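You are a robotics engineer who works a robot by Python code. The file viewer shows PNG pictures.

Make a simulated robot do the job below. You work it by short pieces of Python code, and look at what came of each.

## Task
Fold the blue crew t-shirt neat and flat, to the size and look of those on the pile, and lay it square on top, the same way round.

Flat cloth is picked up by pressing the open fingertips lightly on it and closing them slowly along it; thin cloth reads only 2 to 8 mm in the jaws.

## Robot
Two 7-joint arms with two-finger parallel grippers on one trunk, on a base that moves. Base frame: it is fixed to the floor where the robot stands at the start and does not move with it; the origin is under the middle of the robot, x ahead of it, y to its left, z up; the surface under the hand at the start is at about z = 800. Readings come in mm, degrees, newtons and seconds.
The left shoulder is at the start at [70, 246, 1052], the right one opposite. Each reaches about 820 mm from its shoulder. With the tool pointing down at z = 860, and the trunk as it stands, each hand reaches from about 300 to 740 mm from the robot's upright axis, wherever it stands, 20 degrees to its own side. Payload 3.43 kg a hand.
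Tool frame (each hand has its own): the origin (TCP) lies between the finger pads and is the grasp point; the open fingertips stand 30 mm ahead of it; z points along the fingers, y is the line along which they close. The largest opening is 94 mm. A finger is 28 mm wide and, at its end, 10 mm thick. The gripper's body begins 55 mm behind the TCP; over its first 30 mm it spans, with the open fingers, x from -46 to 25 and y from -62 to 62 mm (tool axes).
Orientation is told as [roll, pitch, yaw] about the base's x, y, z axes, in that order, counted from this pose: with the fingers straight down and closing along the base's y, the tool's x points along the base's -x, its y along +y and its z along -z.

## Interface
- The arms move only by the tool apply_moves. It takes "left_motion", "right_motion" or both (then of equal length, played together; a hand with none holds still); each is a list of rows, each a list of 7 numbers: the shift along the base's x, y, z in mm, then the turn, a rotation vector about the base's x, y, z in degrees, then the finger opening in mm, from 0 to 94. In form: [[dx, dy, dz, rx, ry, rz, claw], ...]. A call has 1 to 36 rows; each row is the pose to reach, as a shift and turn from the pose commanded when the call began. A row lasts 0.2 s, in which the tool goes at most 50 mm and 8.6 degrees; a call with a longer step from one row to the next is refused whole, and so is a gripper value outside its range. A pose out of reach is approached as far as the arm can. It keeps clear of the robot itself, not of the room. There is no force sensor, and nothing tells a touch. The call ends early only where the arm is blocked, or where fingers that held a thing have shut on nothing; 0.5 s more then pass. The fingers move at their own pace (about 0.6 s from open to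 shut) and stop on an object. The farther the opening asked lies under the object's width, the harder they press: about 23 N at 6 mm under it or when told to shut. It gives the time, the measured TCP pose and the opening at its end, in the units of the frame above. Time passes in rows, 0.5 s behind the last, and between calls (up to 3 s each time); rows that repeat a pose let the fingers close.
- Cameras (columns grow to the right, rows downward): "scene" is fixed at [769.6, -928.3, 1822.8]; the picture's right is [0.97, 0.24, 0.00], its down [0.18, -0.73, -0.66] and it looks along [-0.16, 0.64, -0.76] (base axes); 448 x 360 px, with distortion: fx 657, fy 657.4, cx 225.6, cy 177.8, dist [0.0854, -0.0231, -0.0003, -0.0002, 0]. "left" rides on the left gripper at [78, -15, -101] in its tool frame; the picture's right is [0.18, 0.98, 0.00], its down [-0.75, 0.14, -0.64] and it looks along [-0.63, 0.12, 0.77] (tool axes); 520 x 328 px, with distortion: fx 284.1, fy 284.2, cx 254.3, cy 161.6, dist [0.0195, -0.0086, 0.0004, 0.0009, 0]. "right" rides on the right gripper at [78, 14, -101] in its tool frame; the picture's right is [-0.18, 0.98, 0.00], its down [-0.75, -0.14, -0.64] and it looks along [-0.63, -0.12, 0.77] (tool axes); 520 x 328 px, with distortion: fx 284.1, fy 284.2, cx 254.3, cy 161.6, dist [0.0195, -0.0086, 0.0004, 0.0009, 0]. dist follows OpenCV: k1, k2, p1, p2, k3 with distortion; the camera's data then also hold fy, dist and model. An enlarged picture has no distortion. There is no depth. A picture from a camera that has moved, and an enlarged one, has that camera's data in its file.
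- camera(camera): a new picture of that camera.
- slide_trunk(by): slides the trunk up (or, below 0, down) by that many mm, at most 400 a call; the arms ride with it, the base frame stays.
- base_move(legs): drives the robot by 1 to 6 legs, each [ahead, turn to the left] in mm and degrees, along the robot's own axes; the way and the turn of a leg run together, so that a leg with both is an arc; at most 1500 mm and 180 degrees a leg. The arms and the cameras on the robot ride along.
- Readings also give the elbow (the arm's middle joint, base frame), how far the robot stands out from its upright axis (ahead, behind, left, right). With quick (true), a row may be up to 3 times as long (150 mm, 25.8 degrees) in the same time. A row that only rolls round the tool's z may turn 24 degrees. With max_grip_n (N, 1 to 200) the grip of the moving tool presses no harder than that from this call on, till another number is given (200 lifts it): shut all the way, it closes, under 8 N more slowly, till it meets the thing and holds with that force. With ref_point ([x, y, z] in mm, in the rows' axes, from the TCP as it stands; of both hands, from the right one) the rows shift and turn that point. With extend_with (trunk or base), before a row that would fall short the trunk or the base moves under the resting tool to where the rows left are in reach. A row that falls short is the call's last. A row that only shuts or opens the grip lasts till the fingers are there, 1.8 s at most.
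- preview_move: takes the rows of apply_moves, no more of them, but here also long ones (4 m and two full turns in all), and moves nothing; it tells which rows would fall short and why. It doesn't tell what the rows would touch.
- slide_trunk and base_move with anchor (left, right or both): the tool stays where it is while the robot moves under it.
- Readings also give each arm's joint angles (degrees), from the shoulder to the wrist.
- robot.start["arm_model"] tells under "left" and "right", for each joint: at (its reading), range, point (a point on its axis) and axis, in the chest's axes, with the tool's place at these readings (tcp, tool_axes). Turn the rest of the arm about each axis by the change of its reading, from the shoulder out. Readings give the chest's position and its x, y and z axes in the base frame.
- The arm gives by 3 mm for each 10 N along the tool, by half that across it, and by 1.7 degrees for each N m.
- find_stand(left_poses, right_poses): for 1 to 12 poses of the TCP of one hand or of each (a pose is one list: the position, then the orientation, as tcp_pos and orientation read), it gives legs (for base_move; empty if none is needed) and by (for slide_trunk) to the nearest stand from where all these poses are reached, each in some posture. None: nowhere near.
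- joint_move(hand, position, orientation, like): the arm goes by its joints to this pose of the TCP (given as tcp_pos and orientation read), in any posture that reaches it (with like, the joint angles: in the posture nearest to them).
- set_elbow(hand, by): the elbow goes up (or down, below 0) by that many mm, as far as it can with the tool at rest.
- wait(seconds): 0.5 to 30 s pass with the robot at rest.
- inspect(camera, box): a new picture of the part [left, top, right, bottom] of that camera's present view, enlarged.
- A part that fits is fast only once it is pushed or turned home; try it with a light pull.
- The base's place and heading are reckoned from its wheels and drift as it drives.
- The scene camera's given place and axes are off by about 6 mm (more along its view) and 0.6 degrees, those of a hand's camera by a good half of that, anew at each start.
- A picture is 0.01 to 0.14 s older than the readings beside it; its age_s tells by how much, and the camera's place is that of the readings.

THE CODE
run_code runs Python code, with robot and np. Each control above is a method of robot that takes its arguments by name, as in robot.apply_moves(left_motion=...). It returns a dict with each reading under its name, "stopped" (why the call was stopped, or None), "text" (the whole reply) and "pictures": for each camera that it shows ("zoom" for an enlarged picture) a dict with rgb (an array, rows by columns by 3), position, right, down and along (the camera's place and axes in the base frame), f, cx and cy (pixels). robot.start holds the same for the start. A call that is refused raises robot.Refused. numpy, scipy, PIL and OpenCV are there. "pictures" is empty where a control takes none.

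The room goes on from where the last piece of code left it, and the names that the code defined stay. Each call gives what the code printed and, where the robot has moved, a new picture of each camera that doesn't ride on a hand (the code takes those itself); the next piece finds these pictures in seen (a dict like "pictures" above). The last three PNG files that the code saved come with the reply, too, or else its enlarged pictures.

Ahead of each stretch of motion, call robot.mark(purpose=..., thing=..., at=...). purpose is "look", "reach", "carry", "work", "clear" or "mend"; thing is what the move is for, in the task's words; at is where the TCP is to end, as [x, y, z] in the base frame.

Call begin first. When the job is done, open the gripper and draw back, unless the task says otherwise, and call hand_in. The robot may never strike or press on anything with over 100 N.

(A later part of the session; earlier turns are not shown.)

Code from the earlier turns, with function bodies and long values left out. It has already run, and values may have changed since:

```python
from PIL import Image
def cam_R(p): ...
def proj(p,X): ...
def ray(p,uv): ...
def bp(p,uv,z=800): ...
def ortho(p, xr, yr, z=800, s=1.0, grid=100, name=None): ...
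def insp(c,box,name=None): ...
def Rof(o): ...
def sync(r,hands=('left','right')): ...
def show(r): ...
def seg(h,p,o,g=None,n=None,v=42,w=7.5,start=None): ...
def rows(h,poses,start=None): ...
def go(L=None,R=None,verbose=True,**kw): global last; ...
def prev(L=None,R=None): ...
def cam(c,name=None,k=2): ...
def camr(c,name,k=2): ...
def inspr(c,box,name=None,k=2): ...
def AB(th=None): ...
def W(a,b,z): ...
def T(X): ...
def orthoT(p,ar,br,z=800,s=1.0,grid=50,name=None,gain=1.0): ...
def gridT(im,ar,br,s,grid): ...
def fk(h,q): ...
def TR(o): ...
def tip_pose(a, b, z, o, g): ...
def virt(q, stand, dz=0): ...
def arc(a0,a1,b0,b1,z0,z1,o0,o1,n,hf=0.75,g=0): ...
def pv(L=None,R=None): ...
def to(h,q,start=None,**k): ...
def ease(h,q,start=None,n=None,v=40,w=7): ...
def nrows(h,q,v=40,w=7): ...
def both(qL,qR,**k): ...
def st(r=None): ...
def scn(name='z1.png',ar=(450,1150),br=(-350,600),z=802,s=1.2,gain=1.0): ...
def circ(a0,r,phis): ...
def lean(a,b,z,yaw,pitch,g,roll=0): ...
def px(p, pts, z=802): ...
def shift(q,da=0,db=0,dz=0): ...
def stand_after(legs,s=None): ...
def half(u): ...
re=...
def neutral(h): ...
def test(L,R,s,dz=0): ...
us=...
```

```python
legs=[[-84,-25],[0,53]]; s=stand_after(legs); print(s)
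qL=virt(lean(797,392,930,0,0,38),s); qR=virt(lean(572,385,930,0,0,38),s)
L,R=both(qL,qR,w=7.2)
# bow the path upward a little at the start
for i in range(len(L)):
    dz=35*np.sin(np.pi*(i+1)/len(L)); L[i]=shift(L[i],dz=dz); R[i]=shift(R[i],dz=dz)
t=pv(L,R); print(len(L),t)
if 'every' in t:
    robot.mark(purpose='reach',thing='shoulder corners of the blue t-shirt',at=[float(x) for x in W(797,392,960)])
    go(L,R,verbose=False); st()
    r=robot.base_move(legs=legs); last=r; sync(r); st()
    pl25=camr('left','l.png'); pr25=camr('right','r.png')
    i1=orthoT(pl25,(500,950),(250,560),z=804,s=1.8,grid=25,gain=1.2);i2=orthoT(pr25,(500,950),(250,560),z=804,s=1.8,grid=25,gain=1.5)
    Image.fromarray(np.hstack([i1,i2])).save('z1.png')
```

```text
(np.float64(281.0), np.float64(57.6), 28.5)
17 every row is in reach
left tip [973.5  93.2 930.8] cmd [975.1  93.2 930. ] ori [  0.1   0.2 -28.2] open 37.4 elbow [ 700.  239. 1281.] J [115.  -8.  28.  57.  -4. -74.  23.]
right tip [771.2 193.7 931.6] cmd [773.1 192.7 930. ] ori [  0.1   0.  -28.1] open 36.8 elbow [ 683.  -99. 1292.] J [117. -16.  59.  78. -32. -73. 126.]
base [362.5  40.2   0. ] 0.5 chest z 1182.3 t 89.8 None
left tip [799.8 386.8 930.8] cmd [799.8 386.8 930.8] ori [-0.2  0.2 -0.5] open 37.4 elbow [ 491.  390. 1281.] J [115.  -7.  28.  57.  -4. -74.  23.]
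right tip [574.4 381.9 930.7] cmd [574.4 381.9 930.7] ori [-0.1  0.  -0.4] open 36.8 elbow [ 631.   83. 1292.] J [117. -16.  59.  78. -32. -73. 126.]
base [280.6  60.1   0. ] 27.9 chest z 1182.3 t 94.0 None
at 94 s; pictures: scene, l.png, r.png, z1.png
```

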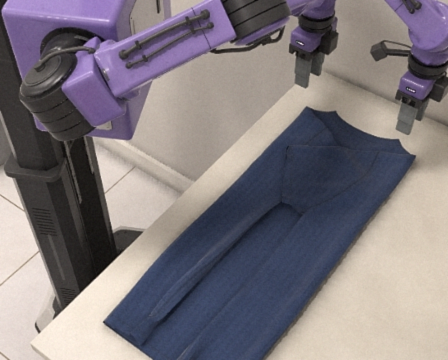

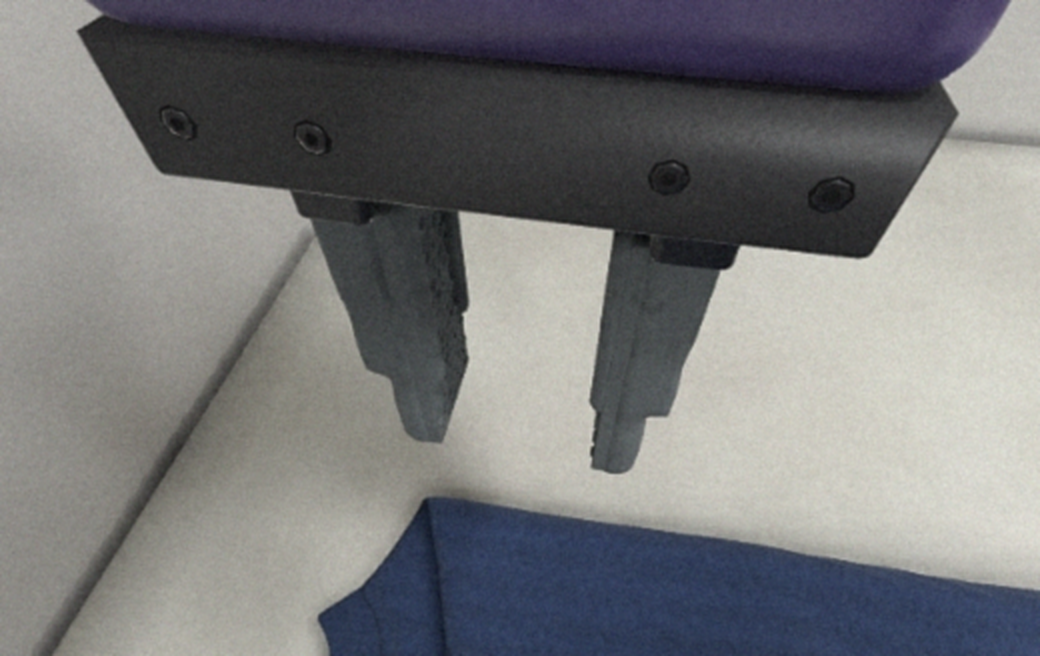

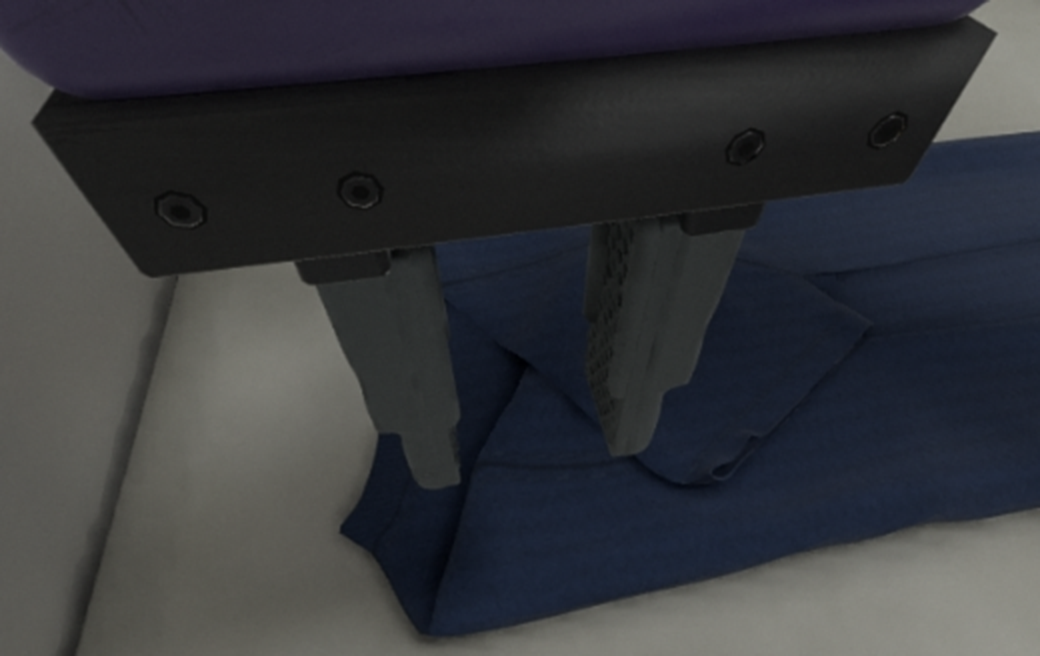

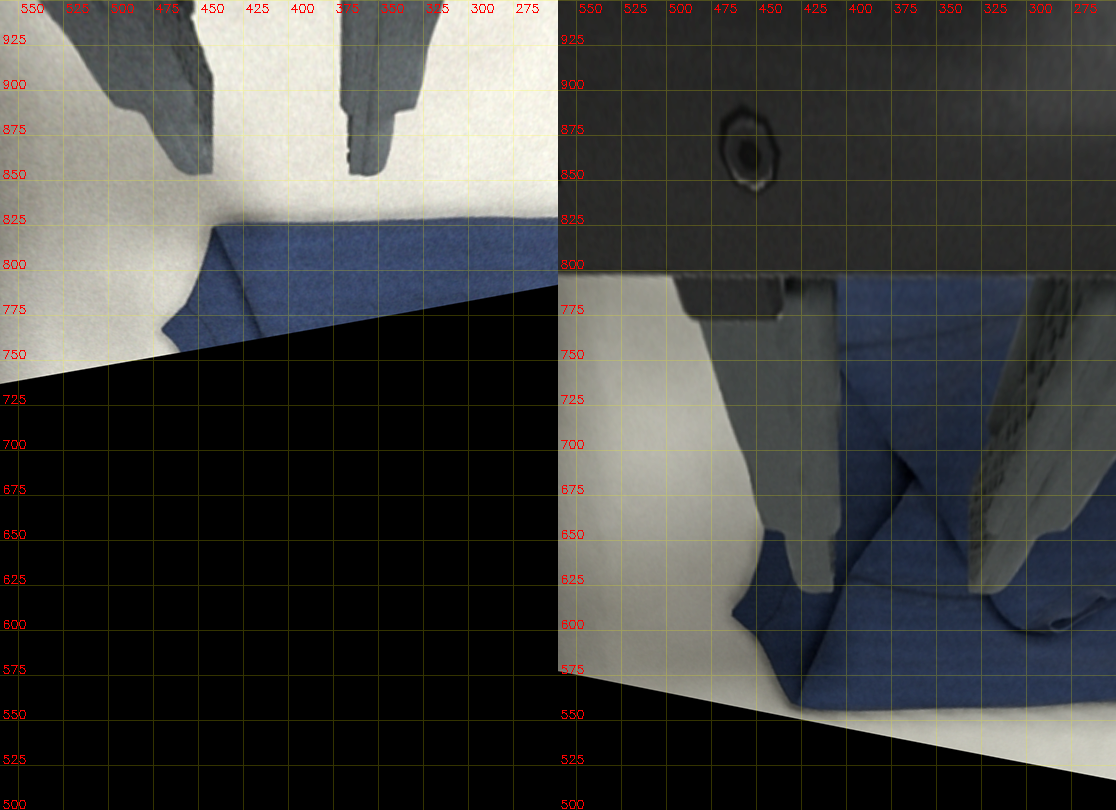

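```python
qL=lean(807,408,830,0,0,42); qR=lean(573,397,830,0,0,42)
La,Ra=both(qL,qR,v=36)
La+=[lean(807,408,813,0,0,42),lean(807,408,803.3,0,0,42)]
Ra+=[lean(573,397,813,0,0,42),lean(573,397,803.3,0,0,42)]
n=8
Lc=[lean(807,408-17*i/n,803.3,0,0,42*(1-i/n)) for i in range(1,n+1)]; Lc+=Lc[-1:]
Rc=[lean(573,397-17*i/n,803.3,0,0,42*(1-i/n)) for i in range(1,n+1)]; Rc+=Rc[-1:]
def hf(d,z,da=0):  # d: way along -b of the near hand from its pinch
    return lean(807+da,391-d*1.025,z,0,0,0),lean(573+da,380-d,z,0,0,0)
p1=[hf(d,z) for d,z in ((2,812),(10,828),(26,850),(48,875),(74,901),(102,928),(130,954),(156,978),(178,998),(192,1010))]
t=pv(La+Lc[-1:]+[p[0] for p in p1],Ra+Rc[-1:]+[p[1] for p in p1]); print(t)
if 'every' in t:
    go(La,Ra,verbose=False); st()
    pl26=camr('left','l.png'); pr26=camr('right','r.png')
```

```text
every row is in reach
left tip [806.6 407.6 805.4] cmd [807.  408.  803.3] ori [ 0.1 -0.3 -0. ] open 40.3 elbow [ 509.  388. 1179.] J [ 95. -10.  23.  40.  -8. -68.  17.]
right tip [572.9 397.2 805.2] cmd [573.  397.  803.3] ori [-0.1  0.   0. ] open 40.6 elbow [ 638.  104. 1173.] J [ 92. -19.  59.  65. -53. -74. 128.]
base [280.6  60.1   0. ] 27.8 chest z 1180.4 t 95.4 None
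at 95 s; pictures: scene, l.png, r.png
```

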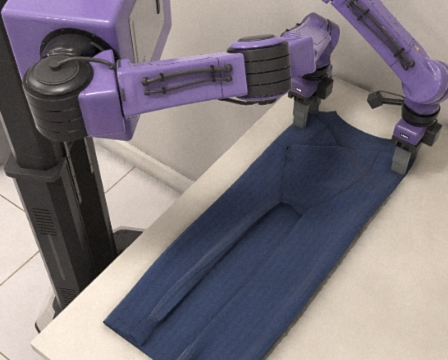

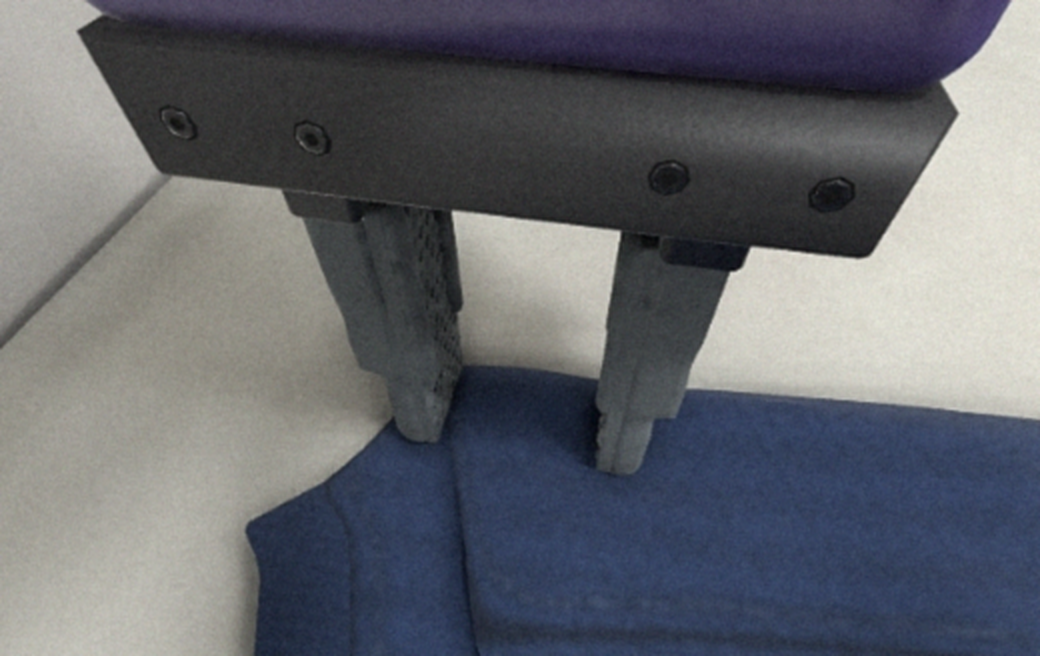

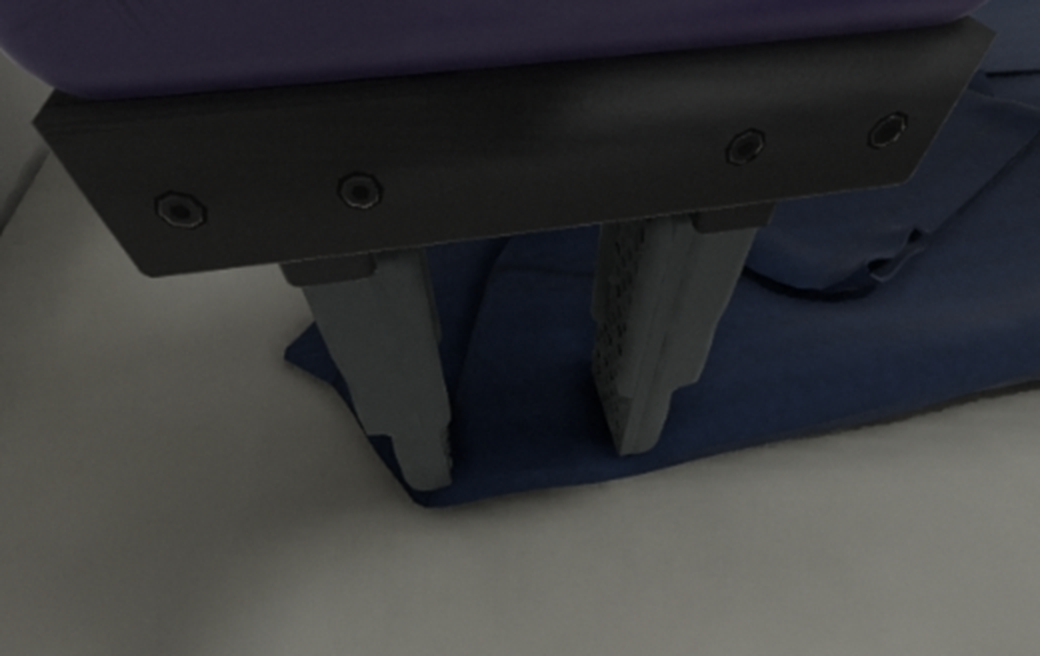

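```python
robot.mark(purpose='work',thing='fold the collar end of the blue t-shirt over onto the hem',at=[float(x) for x in W(807,-165,855)])
go(Lc,Rc,verbose=False); st()
pl27=camr('left','l.png'); pr27=camr('right','r.png')
if last['left_opening']>3 and last['right_opening']>3:
    go([p[0] for p in p1],[p[1] for p in p1],verbose=False); st()
    pl28=camr('left','l.png'); pr28=camr('right','r.png')
    zs=insp('scene',[200,40,440,232]); Image.fromarray(np.clip(zs['rgb']*1.2,0,255).astype(np.uint8)).resize((896,716),Image.LANCZOS).save('z2.png')
```

```text
left tip [807.4 392.  805.7] cmd [807.  391.  803.3] ori [-0.1 -0.1  0.2] open 6.1 elbow [ 511.  381. 1182.] J [ 96. -11.  23.  42.  -8. -68.  19.]
right tip [572.3 381.3 804.9] cmd [573.  380.  803.3] ori [ 0.2 -0.3  0. ] open 5.5 elbow [ 649.   95. 1184.] J [ 94. -17.  58.  72. -55. -70. 130.]
base [280.6  60.1   0. ] 27.8 chest z 1180.2 t 97.4 None
left tip [ 807.   194.  1009.8] cmd [ 807.   194.2 1010. ] ori [-0.2 -0.1  0.2] open 4.1 elbow [ 501.  320. 1288.] J [117. -19.  52.  50. -12. -91.  53.]
right tip [ 573.1  188.4 1010.3] cmd [ 573.  188. 1010.] ori [ 0.2 -0.2 -0. ] open 5.2 elbow [ 700. -101. 1346.] J [128.  24.  69. 126. -40. -80. 142.]
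base [280.6  60.1   0. ] 27.8 chest z 1182.9 t 100.0 None
at 101 s; pictures: scene, l.png, r.png, z2.png
```

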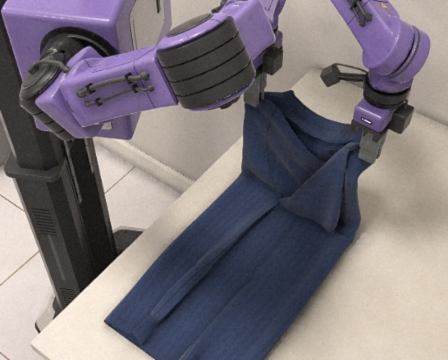

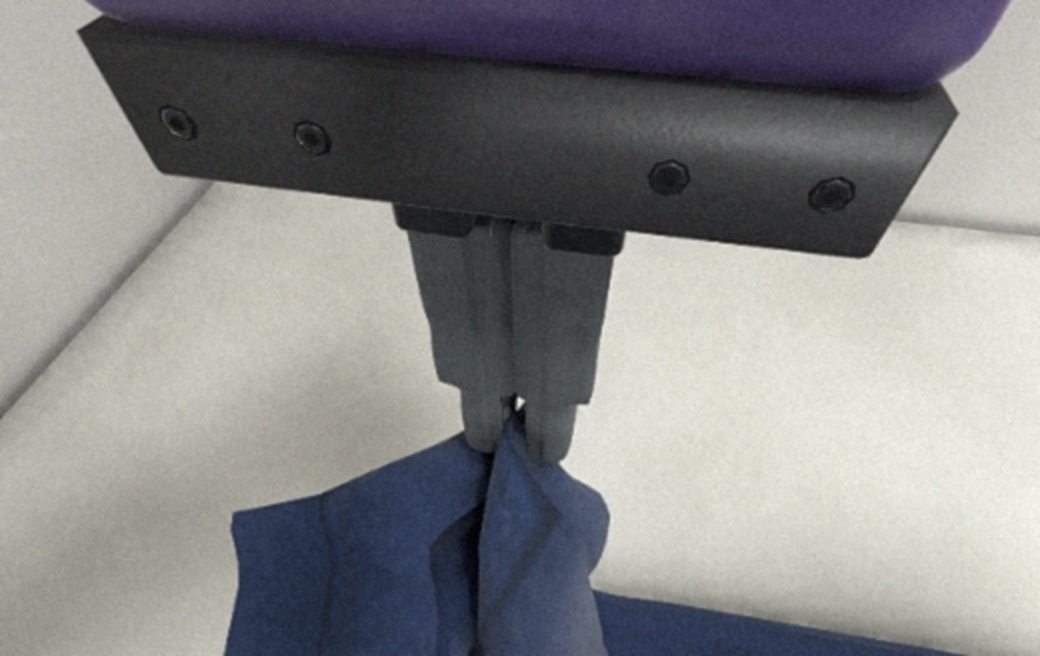

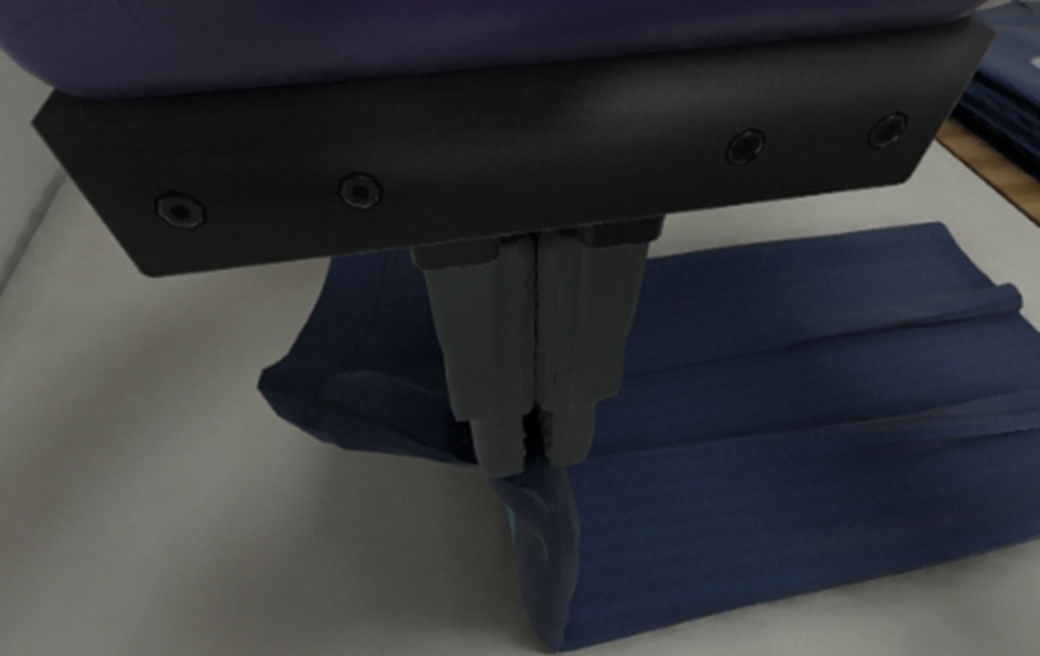

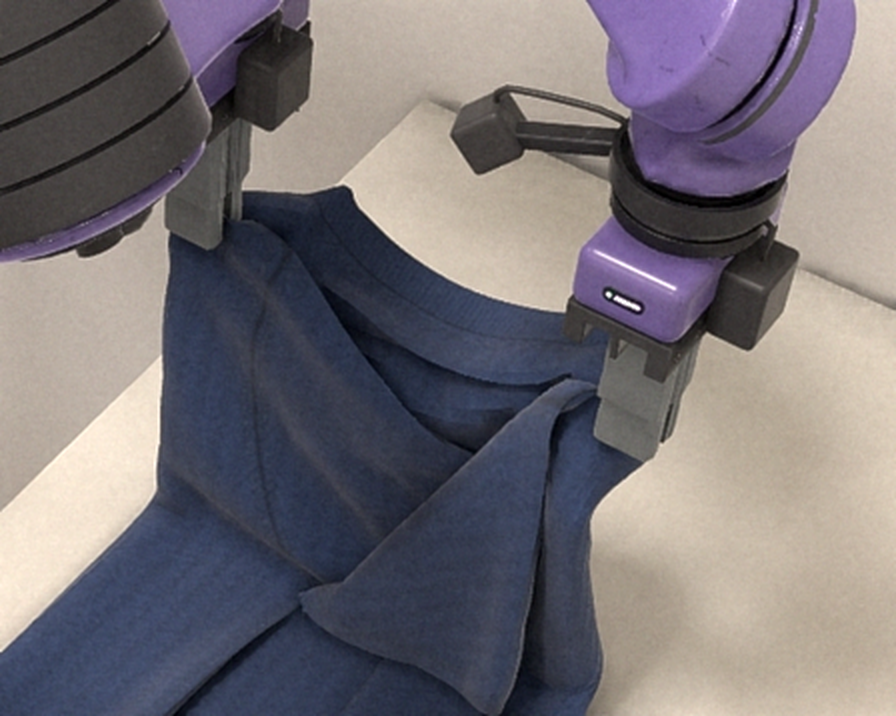

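```python
zs=insp('scene',[235,110,385,260]); Image.fromarray(np.clip(zs['rgb']*1.7,0,255).astype(np.uint8)).resize((1120,895),Image.LANCZOS).save('z2.png')
zl=insp('left',[180,0,340,140]); Image.fromarray(np.clip(zl['rgb'][::-1,::-1]*1.5,0,255).astype(np.uint8)).resize((1040,656),Image.LANCZOS).save('z1.png')
zr=insp('right',[200,0,400,140]); Image.fromarray(np.clip(zr['rgb'][::-1,::-1]*2.5,0,255).astype(np.uint8)).resize((1040,656),Image.LANCZOS).save('z3.png')
```

```text
at 101 s; pictures: z2.png, z1.png, z3.png
```

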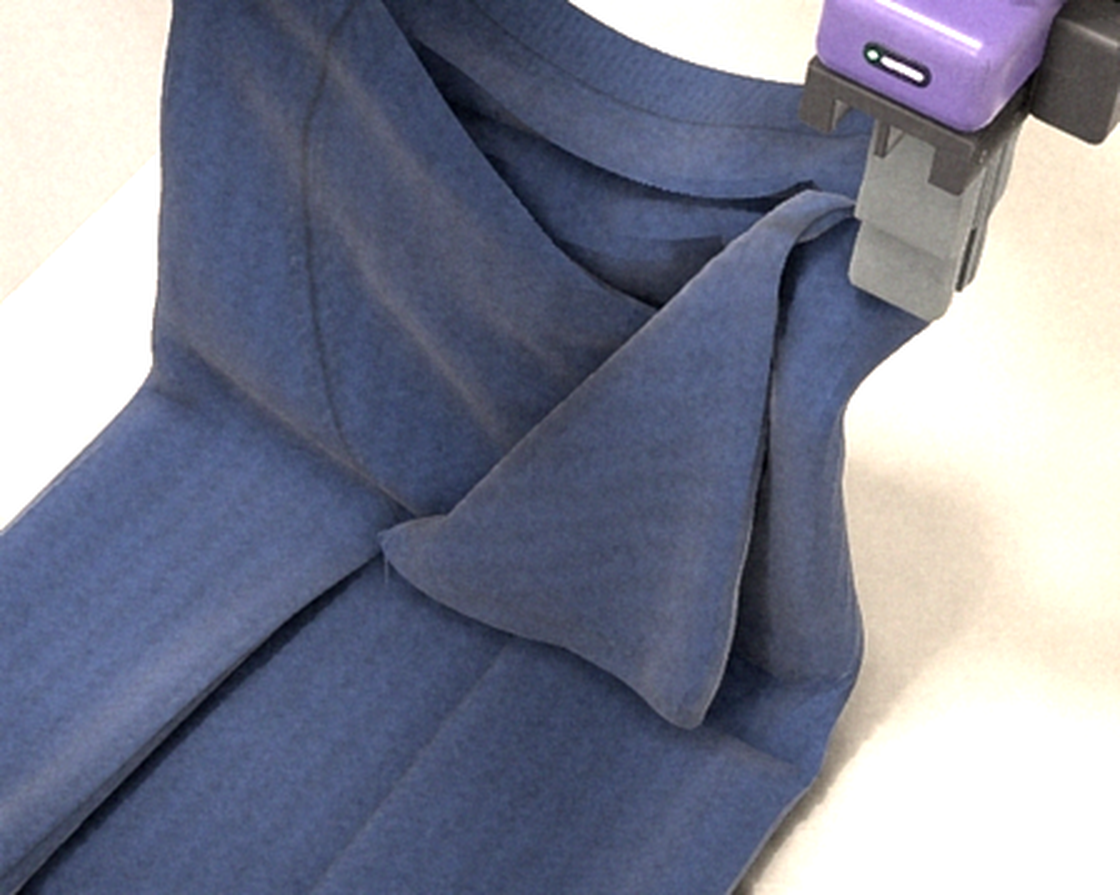

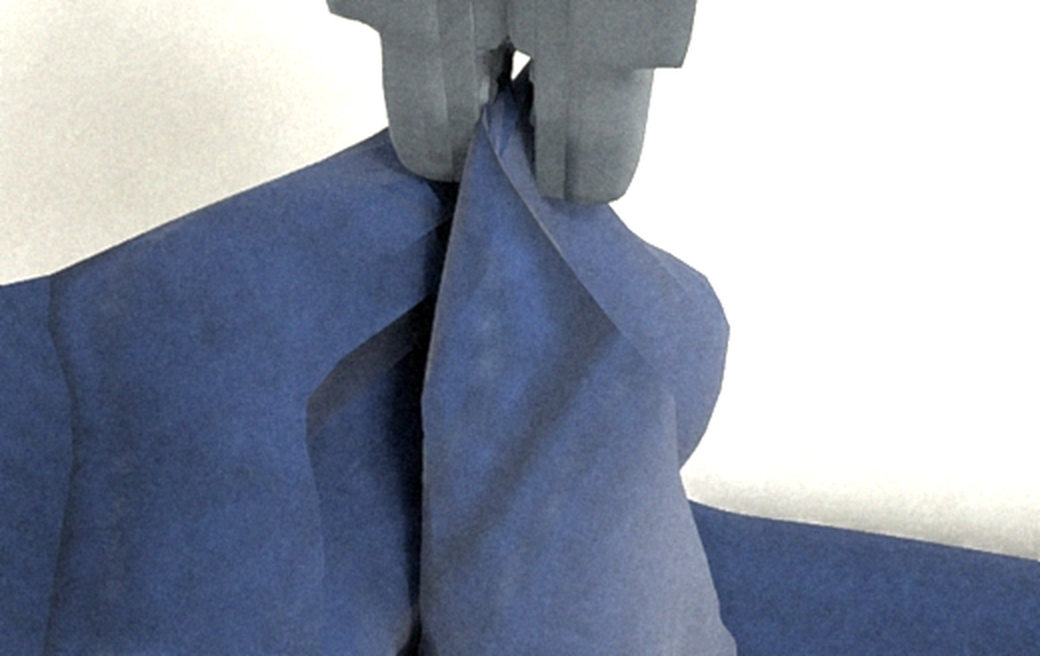

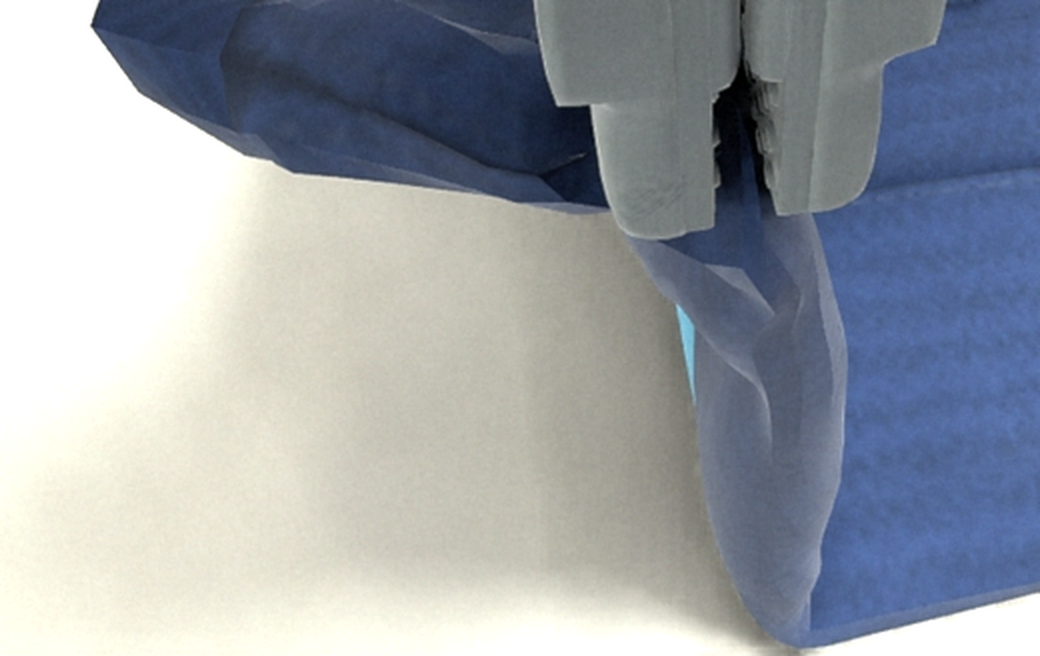

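```python
r=robot.base_move(legs=[[0,-31]],anchor='both'); last=r; st(); print(r['stopped'])
sync(r)
def line(d): return 805+273.5-(95.5-(380-d))
p2=[hf(d,z) for d,z in ((202,1019),(222,1037),(246,1056),(268,1068),(288,1071),(310,line(310)),(336,line(336)),(360,line(360)),(376,line(376)),(384,line(384)))]
print([round(line(d)) for d in (310,336,360,376,384,538)])
t=pv([p[0] for p in p2],[p[1] for p in p2]); print(t)
if 'every' in t and not r['stopped']:
    go([p[0] for p in p2],[p[1] for p in p2],verbose=False); st()
    pl29=camr('left','l.png'); pr29=camr('right','r.png')
    zs=insp('scene',[130,90,430,330]); Image.fromarray(np.clip(zs['rgb']*1.3,0,255).astype(np.uint8)).resize((896,716),Image.LANCZOS).save('z2.png')
```

```text
left tip [ 806.3  195.9 1009.4] cmd [ 807.   194.2 1010. ] ori [ 0.  -0.1  0.3] open 4.1 elbow [ 566.  378. 1378.] J [140.  21.  32.  98. -22. -70.  61.]
right tip [ 572.3  189.7 1009.7] cmd [ 573.  188. 1010.] ori [0.  0.2 0.1] open 5.2 elbow [ 594. -135. 1316.] J [119.  -8.  80. 100. -37. -86. 123.]
base [282.4  56.2   0. ] -2.8 chest z 1182.5 t 106.5 None
None
[1053, 1027, 1003, 987, 979, 825]
every row is in reach
left tip [806.6  -2.7 978.9] cmd [807.   -2.6 979. ] ori [ 0.  -0.2 -0.2] open 4.1 elbow [ 603.  229. 1334.] J [127.  -8.  41.  74. -11. -73.  72.]
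right tip [572.4  -4.4 979.3] cmd [573.  -4. 979.] ori [0.  0.2 0.1] open 5.2 elbow [ 572. -326. 1296.] J [118.  31.  72. 135. -50. -85. 120.]
base [282.4  56.2   0. ] -2.8 chest z 1182.3 t 109.6 None
at 110 s; pictures: scene, l.png, r.png, z2.png
```

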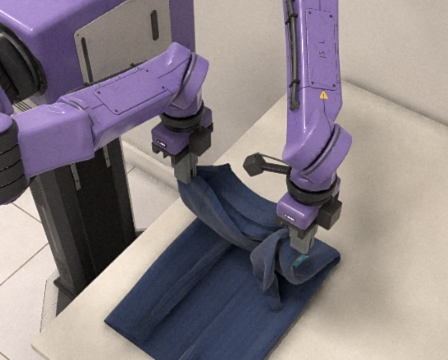

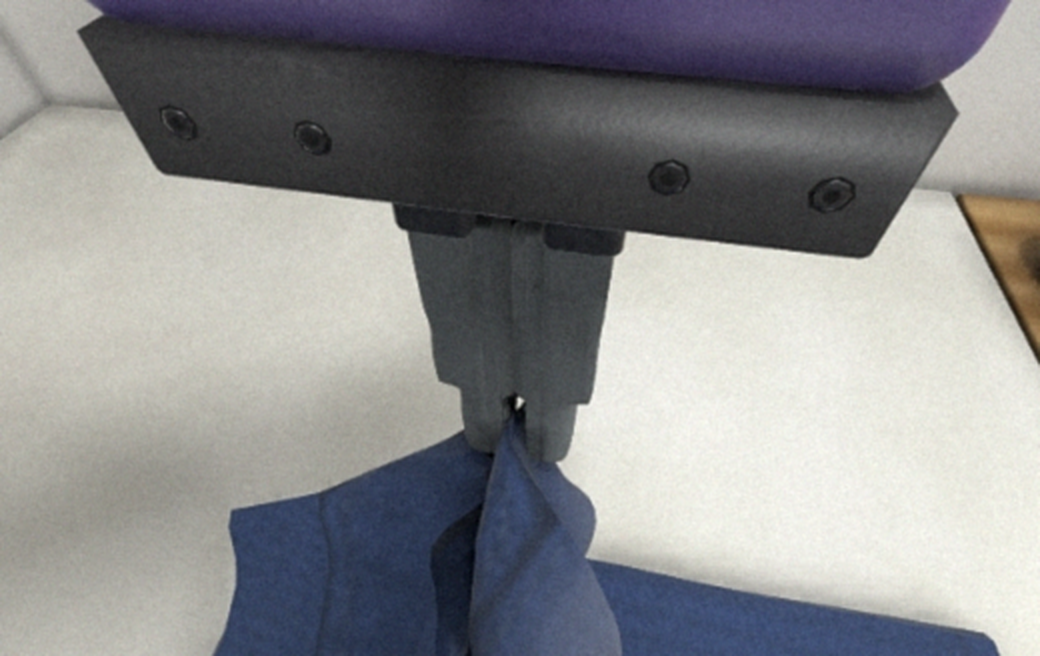

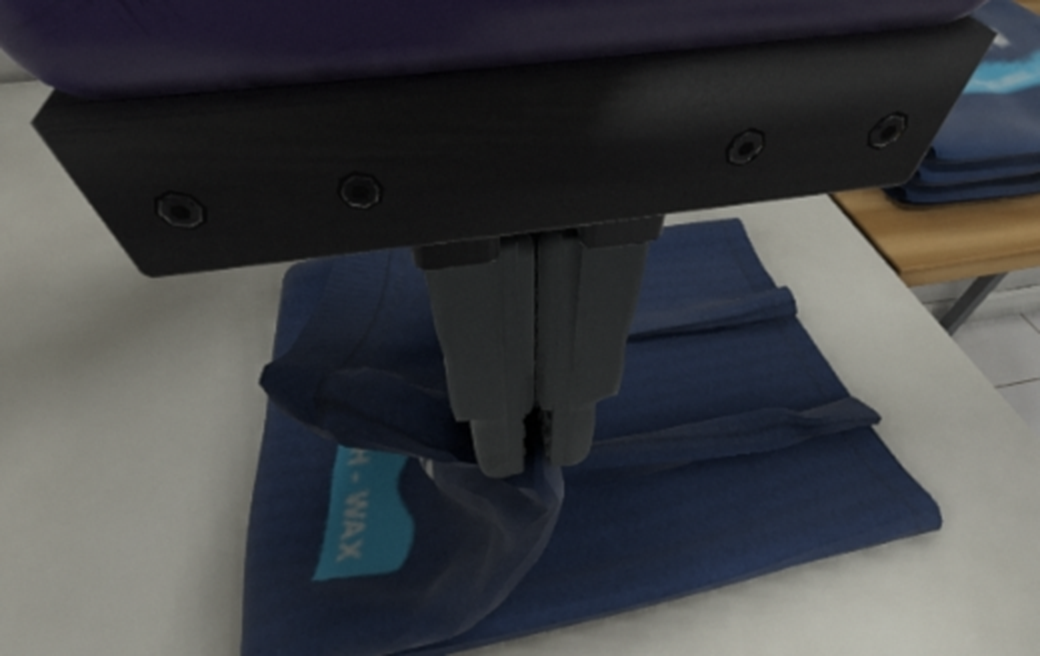

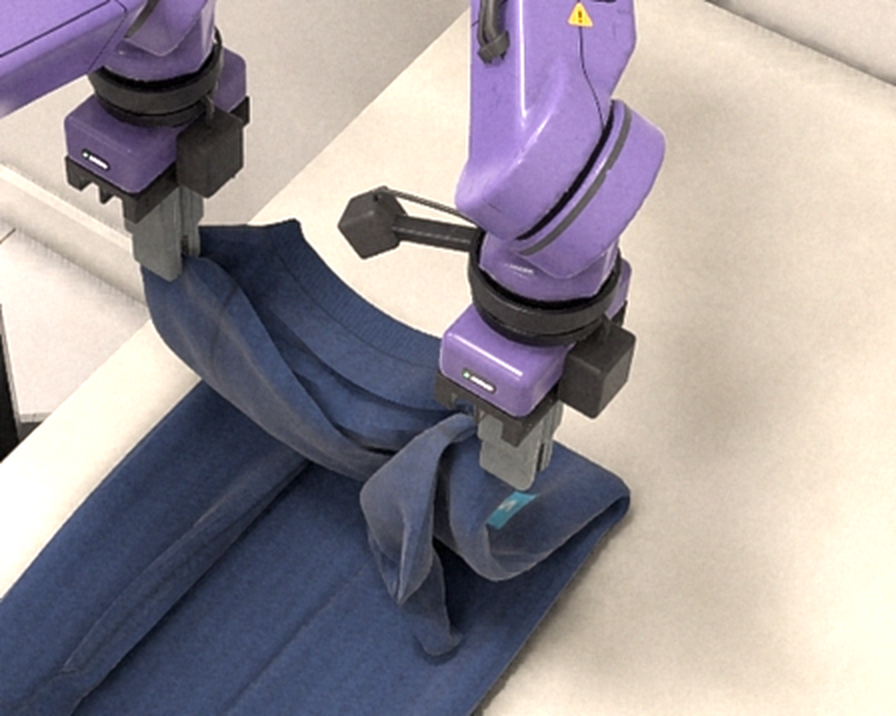

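```python
print('hem corners',px(pr29,[[940,528],[740,220]],804),'fold',px(pr29,[[243,640],[287,272]],815))
r=robot.base_move(legs=[[0,-32]],anchor='both'); last=r; st(); print(r['stopped'])
sync(r)
pl30=camr('left','l.png'); pr30=camr('right','r.png')
print('hem corners',px(pr30,[[940,528],[740,220]],804))
zs=insp('scene',[220,200,370,320]); Image.fromarray(np.clip(zs['rgb']*1.6,0,255).astype(np.uint8)).resize((896,716),Image.LANCZOS).save('z2.png')
```

```text
hem corners [[ 569.5 -228.5  804. ]
 [ 832.3 -229.9  804. ]] fold [[578.7 129.8 815. ]
 [825.2 131.1 815. ]]
left tip [807.8   2.4 979.3] cmd [807.   -2.6 979. ] ori [0.1 0.1 0.5] open 4.1 elbow [ 668.  228. 1405.] J [152.  24.  13. 113. -22. -56.  78.]
right tip [573.7  -1.5 978.5] cmd [573.  -4. 979.] ori [-0.1 -0.1  0.4] open 5.2 elbow [ 451. -305. 1274.] J [109.  -2.  82. 108. -48. -90.  99.]
base [283.4  58.6   0. ] -34.3 chest z 1182.6 t 115.8 None
None
hem corners [[ 572.4 -226.1  804. ]
 [ 836.3 -227.   804. ]]
at 116 s; pictures: scene, l.png, r.png, z2.png
```

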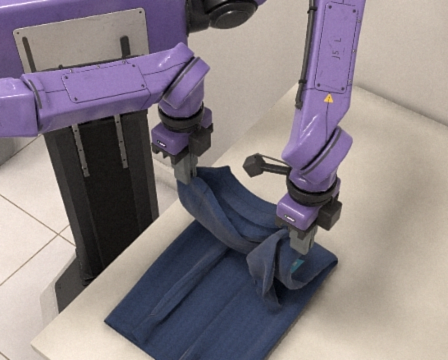

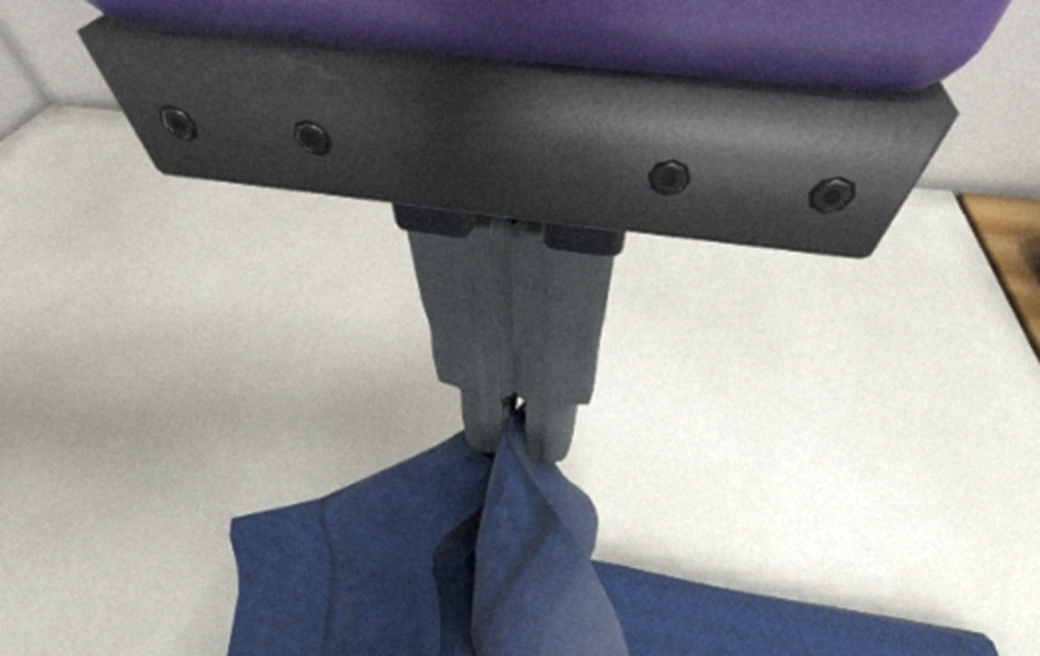

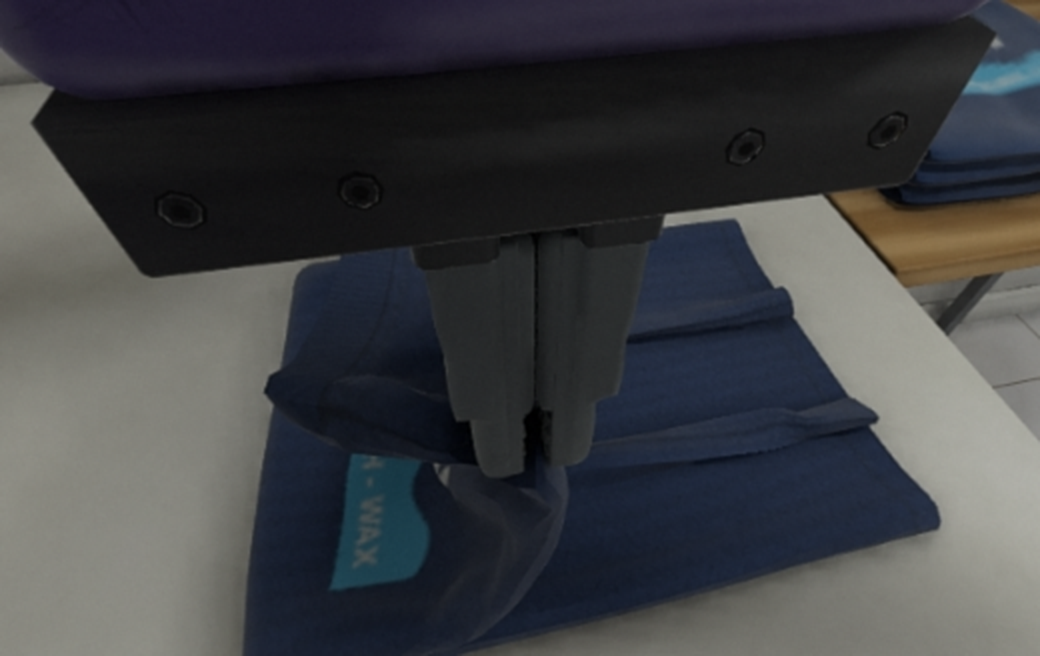

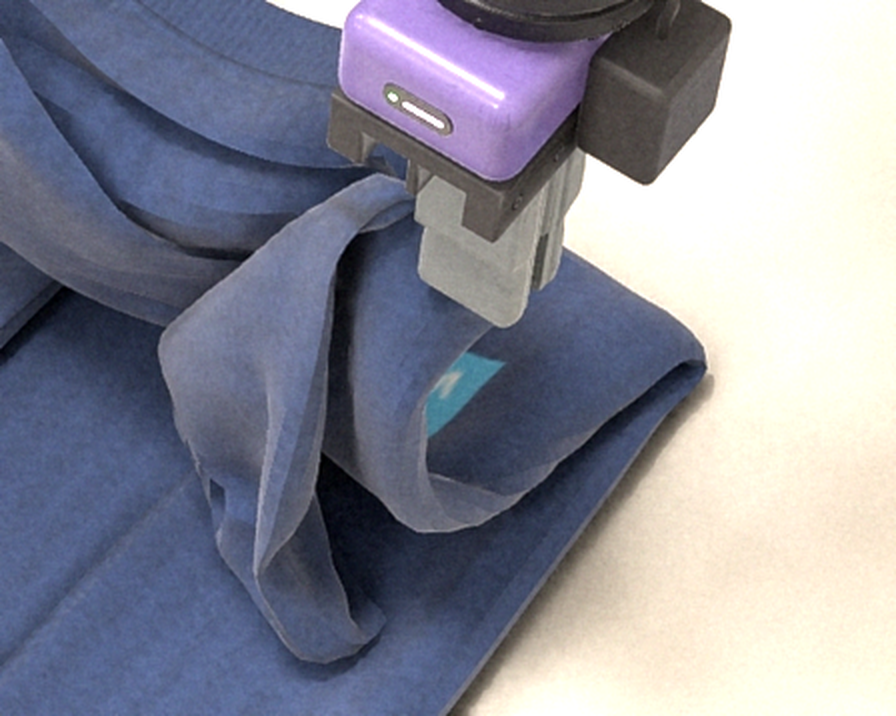

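```python
def hf2(d,z,roll,g=0,da=9):
    return lean(807+da,391-d*1.022,z,0,0,g,roll=roll),lean(573+da,380-d,z,0,0,g,roll=roll)
ds=(392,410,434,458,482,504,522,534,540)
for rm in (20,30,40,50):
    p3=[hf2(d,line(d),rm*(i+1)/len(ds),da=9*(i+1)/len(ds)) for i,d in enumerate(ds)]
    p4=[hf2(540+dd,823+dz,rm,g) for dd,dz,g in ((30,0,30),(70,0,36),(85,40,36))]
    t=robot.preview_move(left_motion=rows('left',[p[0] for p in p3+p4]),right_motion=rows('right',[p[1] for p in p3+p4]))['text']
    print(rm,re.sub(r'; (no clear|another|the last pose|with extend)[^\n]*','',t).replace('\n',' | '))
s0=stand_after([])
for legs in ([[60,-8]],[[90,-14]],[[60,-16]]):
    s=stand_after(legs)
    for rm in (35,50):
        p3=[hf2(d,line(d),rm*(i+1)/len(ds),da=9*(i+1)/len(ds)) for i,d in enumerate(ds)]
        p4=[hf2(540+dd,823+dz,rm,g) for dd,dz,g in ((30,0,30),(70,0,36),(85,40,36))]
        print(legs,s,rm,test([p[0] for p in (p3+p4)[::-1]],[p[1] for p in (p3+p4)[::-1]],s))
```

```text
20 left hand would fall short: row 11, 12 (row 11: the arm is stretched; short by 23.0 mm and 0.0 degrees
30 left hand would fall short: row 10, 11, 12 (row 10: the arm is stretched; short by 22.0 mm and 0.0 degrees
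40 left hand would fall short: row 8, 9, 10, 11, 12 (row 8: the arm is stretched; short by 4.0 mm and 1.0 degrees
50 left hand would fall short: row 8, 9, 10, 11, 12 (row 8: the arm is stretched; short by 21.0 mm and 6.0 degrees
[[60, -8]] (np.float64(330.5), np.float64(21.4), -42.3) 35 r 13 the arm would meet the robot 24.0
[[60, -8]] (np.float64(330.5), np.float64(21.4), -42.3) 50 l 2, 3 the arm is stretched 17.0 | r 13 the arm would meet the robot 19.0
[[90, -14]] (np.float64(350.9), np.float64(-0.6), -48.3) 35 r 11, 12, 13 the arm would meet the robot 14.0
[[90, -14]] (np.float64(350.9), np.float64(-0.6), -48.3) 50 r 12, 13 the arm would meet the robot 37.0
[[60, -16]] (np.float64(327.7), np.float64(18.4), -50.3) 35 r 12, 13 the arm would meet the robot 13.0
[[60, -16]] (np.float64(327.7), np.float64(18.4), -50.3) 50 r 12, 13 the arm would meet the robot 5.0
at 116 s; pictures: scene
```

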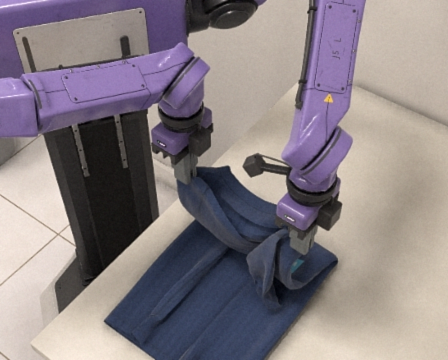

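```python
p3=[hf2(d,line(d),rl,da=da) for d,rl,da in ((390,2,1),(406,6,2),(428,11,4),(450,16,6),(468,20,7),(476,22,8))]
p3b=[hf2(d,line(d),rl,da=9) for d,rl in ((484,25),(498,30),(512,35),(524,40),(533,43),(538,45))]
p4=[hf2(540+dd,823+dz,45-dd*0.15,g) for dd,dz,g in ((30,0,30),(70,0,36),(85,40,36))]
legs=[[75,-8]]; s=stand_after(legs)
t1=pv([p[0] for p in p3],[p[1] for p in p3]); t2=test([p[0] for p in p3[-1:]+p3b+p4],[p[1] for p in p3[-1:]+p3b+p4],s); print(t1,s,t2)
if 'every' in t1 and t2=='ok':
    go([p[0] for p in p3],[p[1] for p in p3],verbose=False); st()
    r=robot.base_move(legs=legs,anchor='both'); last=r; st(); sync(r)
    pl31=camr('left','l.png'); pr31=camr('right','r.png')
    print(pv([p[0] for p in p3b+p4],[p[1] for p in p3b+p4]))
    sc31=scn(ar=(480,950),br=(-300,300),s=1.6,gain=1.3,z=810)
```

```text
every row is in reach (np.float64(342.2), np.float64(12.2), -42.3) ok
left tip [815.1 -95.3 886.9] cmd [815.  -95.5 887. ] ori [22.1 -0.1 -0.2] open 4.1 elbow [ 680.   47. 1300.] J [120.  -4.  19.  76.  -9. -79.  90.]
right tip [580.7 -96.3 887.2] cmd [581. -96. 887.] ori [21.8 -0.1  0.1] open 5.2 elbow [ 364. -426. 1159.] J [ 87.  28.  78. 115. -64. -73.  69.]
base [283.4  58.7   0. ] -34.3 chest z 1180.3 t 117.8 None
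left tip [815.1 -93.3 886.4] cmd [815.  -95.5 887. ] ori [22.1 -0.2  0.2] open 4.1 elbow [7.320e+02 1.000e+00 1.364e+03] J [134.   3.  13. 106. -16. -61.  93.]
right tip [580.4 -94.9 886.5] cmd [581. -96. 887.] ori [21.9  0.2  0.3] open 5.2 elbow [ 399. -452. 1154.] J [ 86.  18.  77. 120. -69. -72.  77.]
base [339.8  13.4   0. ] -41.8 chest z 1183.0 t 120.5 None
every row is in reach
at 121 s; pictures: scene, l.png, r.png, z1.png
```

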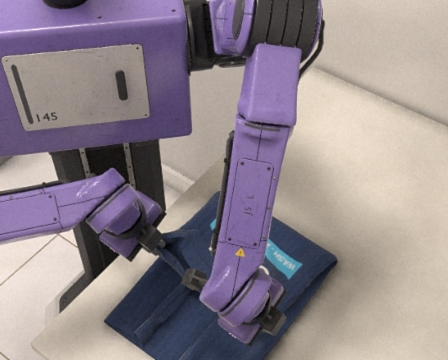

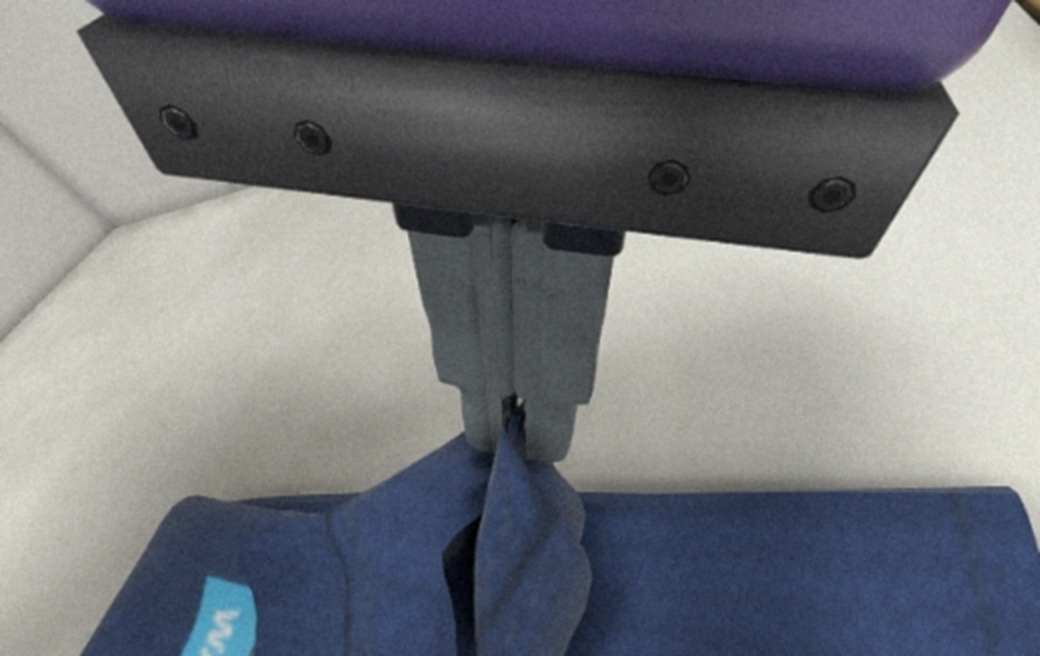

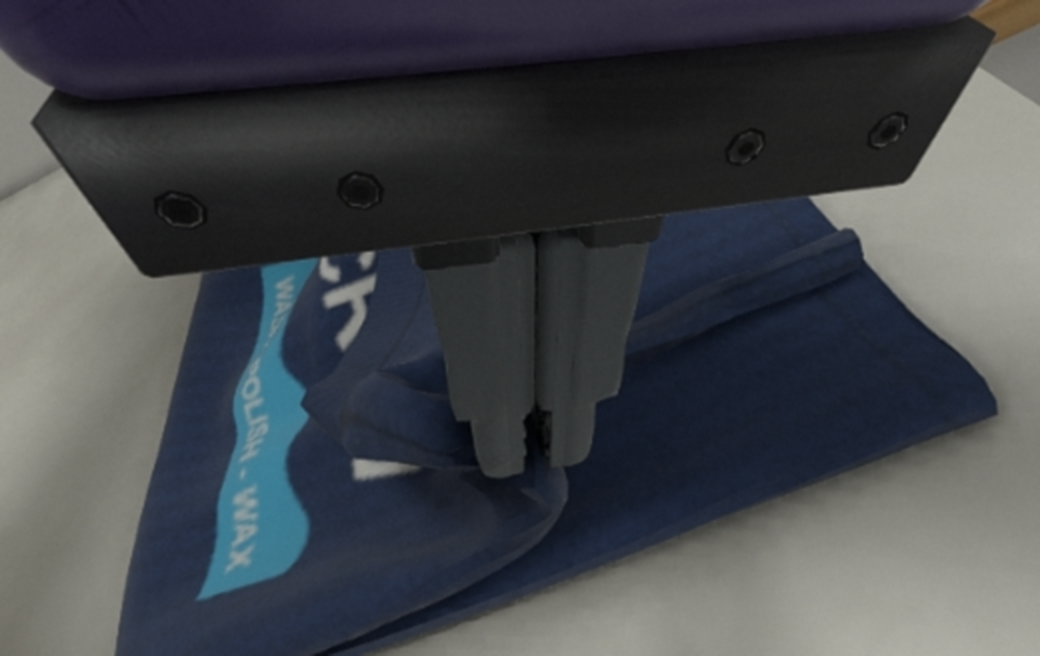

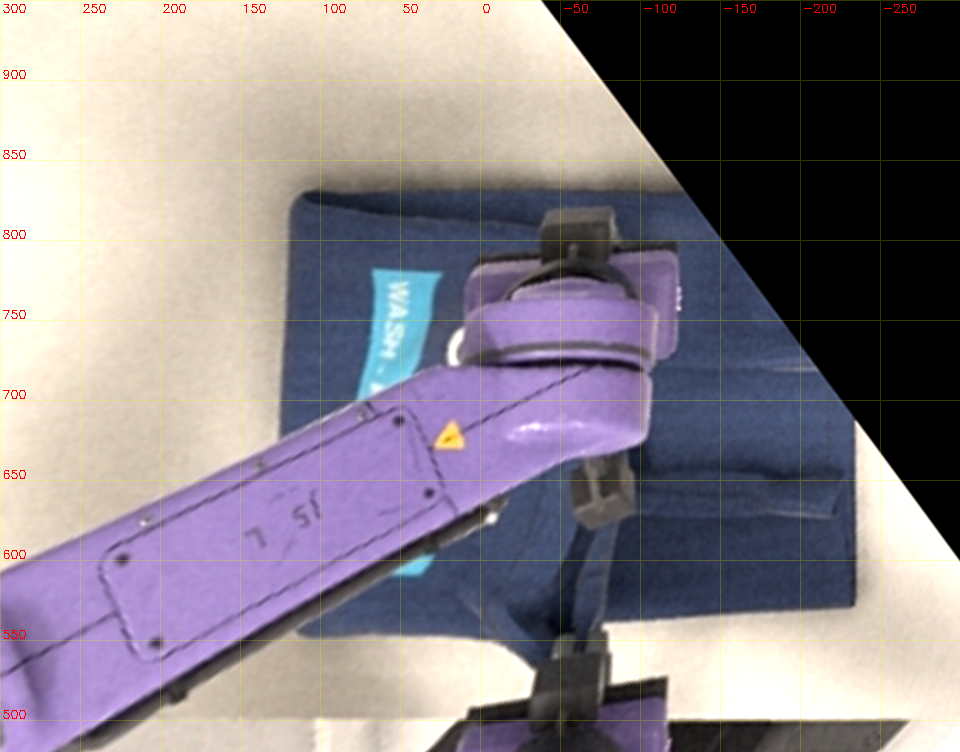

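```python
go([p[0] for p in p3b],[p[1] for p in p3b],verbose=False); st()
pl32=camr('left','l.png'); pr32=camr('right','r.png')
sc32=scn(ar=(480,950),br=(-300,300),s=1.6,gain=1.3,z=810)
```

```text
left tip [ 815.5 -159.3  825. ] cmd [ 816.  -158.8  825. ] ori [44.8  0.   0.1] open 4.1 elbow [ 718.  -93. 1214.] J [ 102.  -13.   12.   62.    2. -101.  107.]
right tip [ 581.5 -158.   825. ] cmd [ 582. -158.  825.] ori [44.9 -0.4  0.2] open 5.2 elbow [ 301. -476. 1071.] J [ 64.  35.  83. 108. -55. -66.  34.]
base [339.8  13.4   0. ] -41.8 chest z 1183.2 t 122.8 None
at 125 s; pictures: scene, l.png, r.png, z1.png
```

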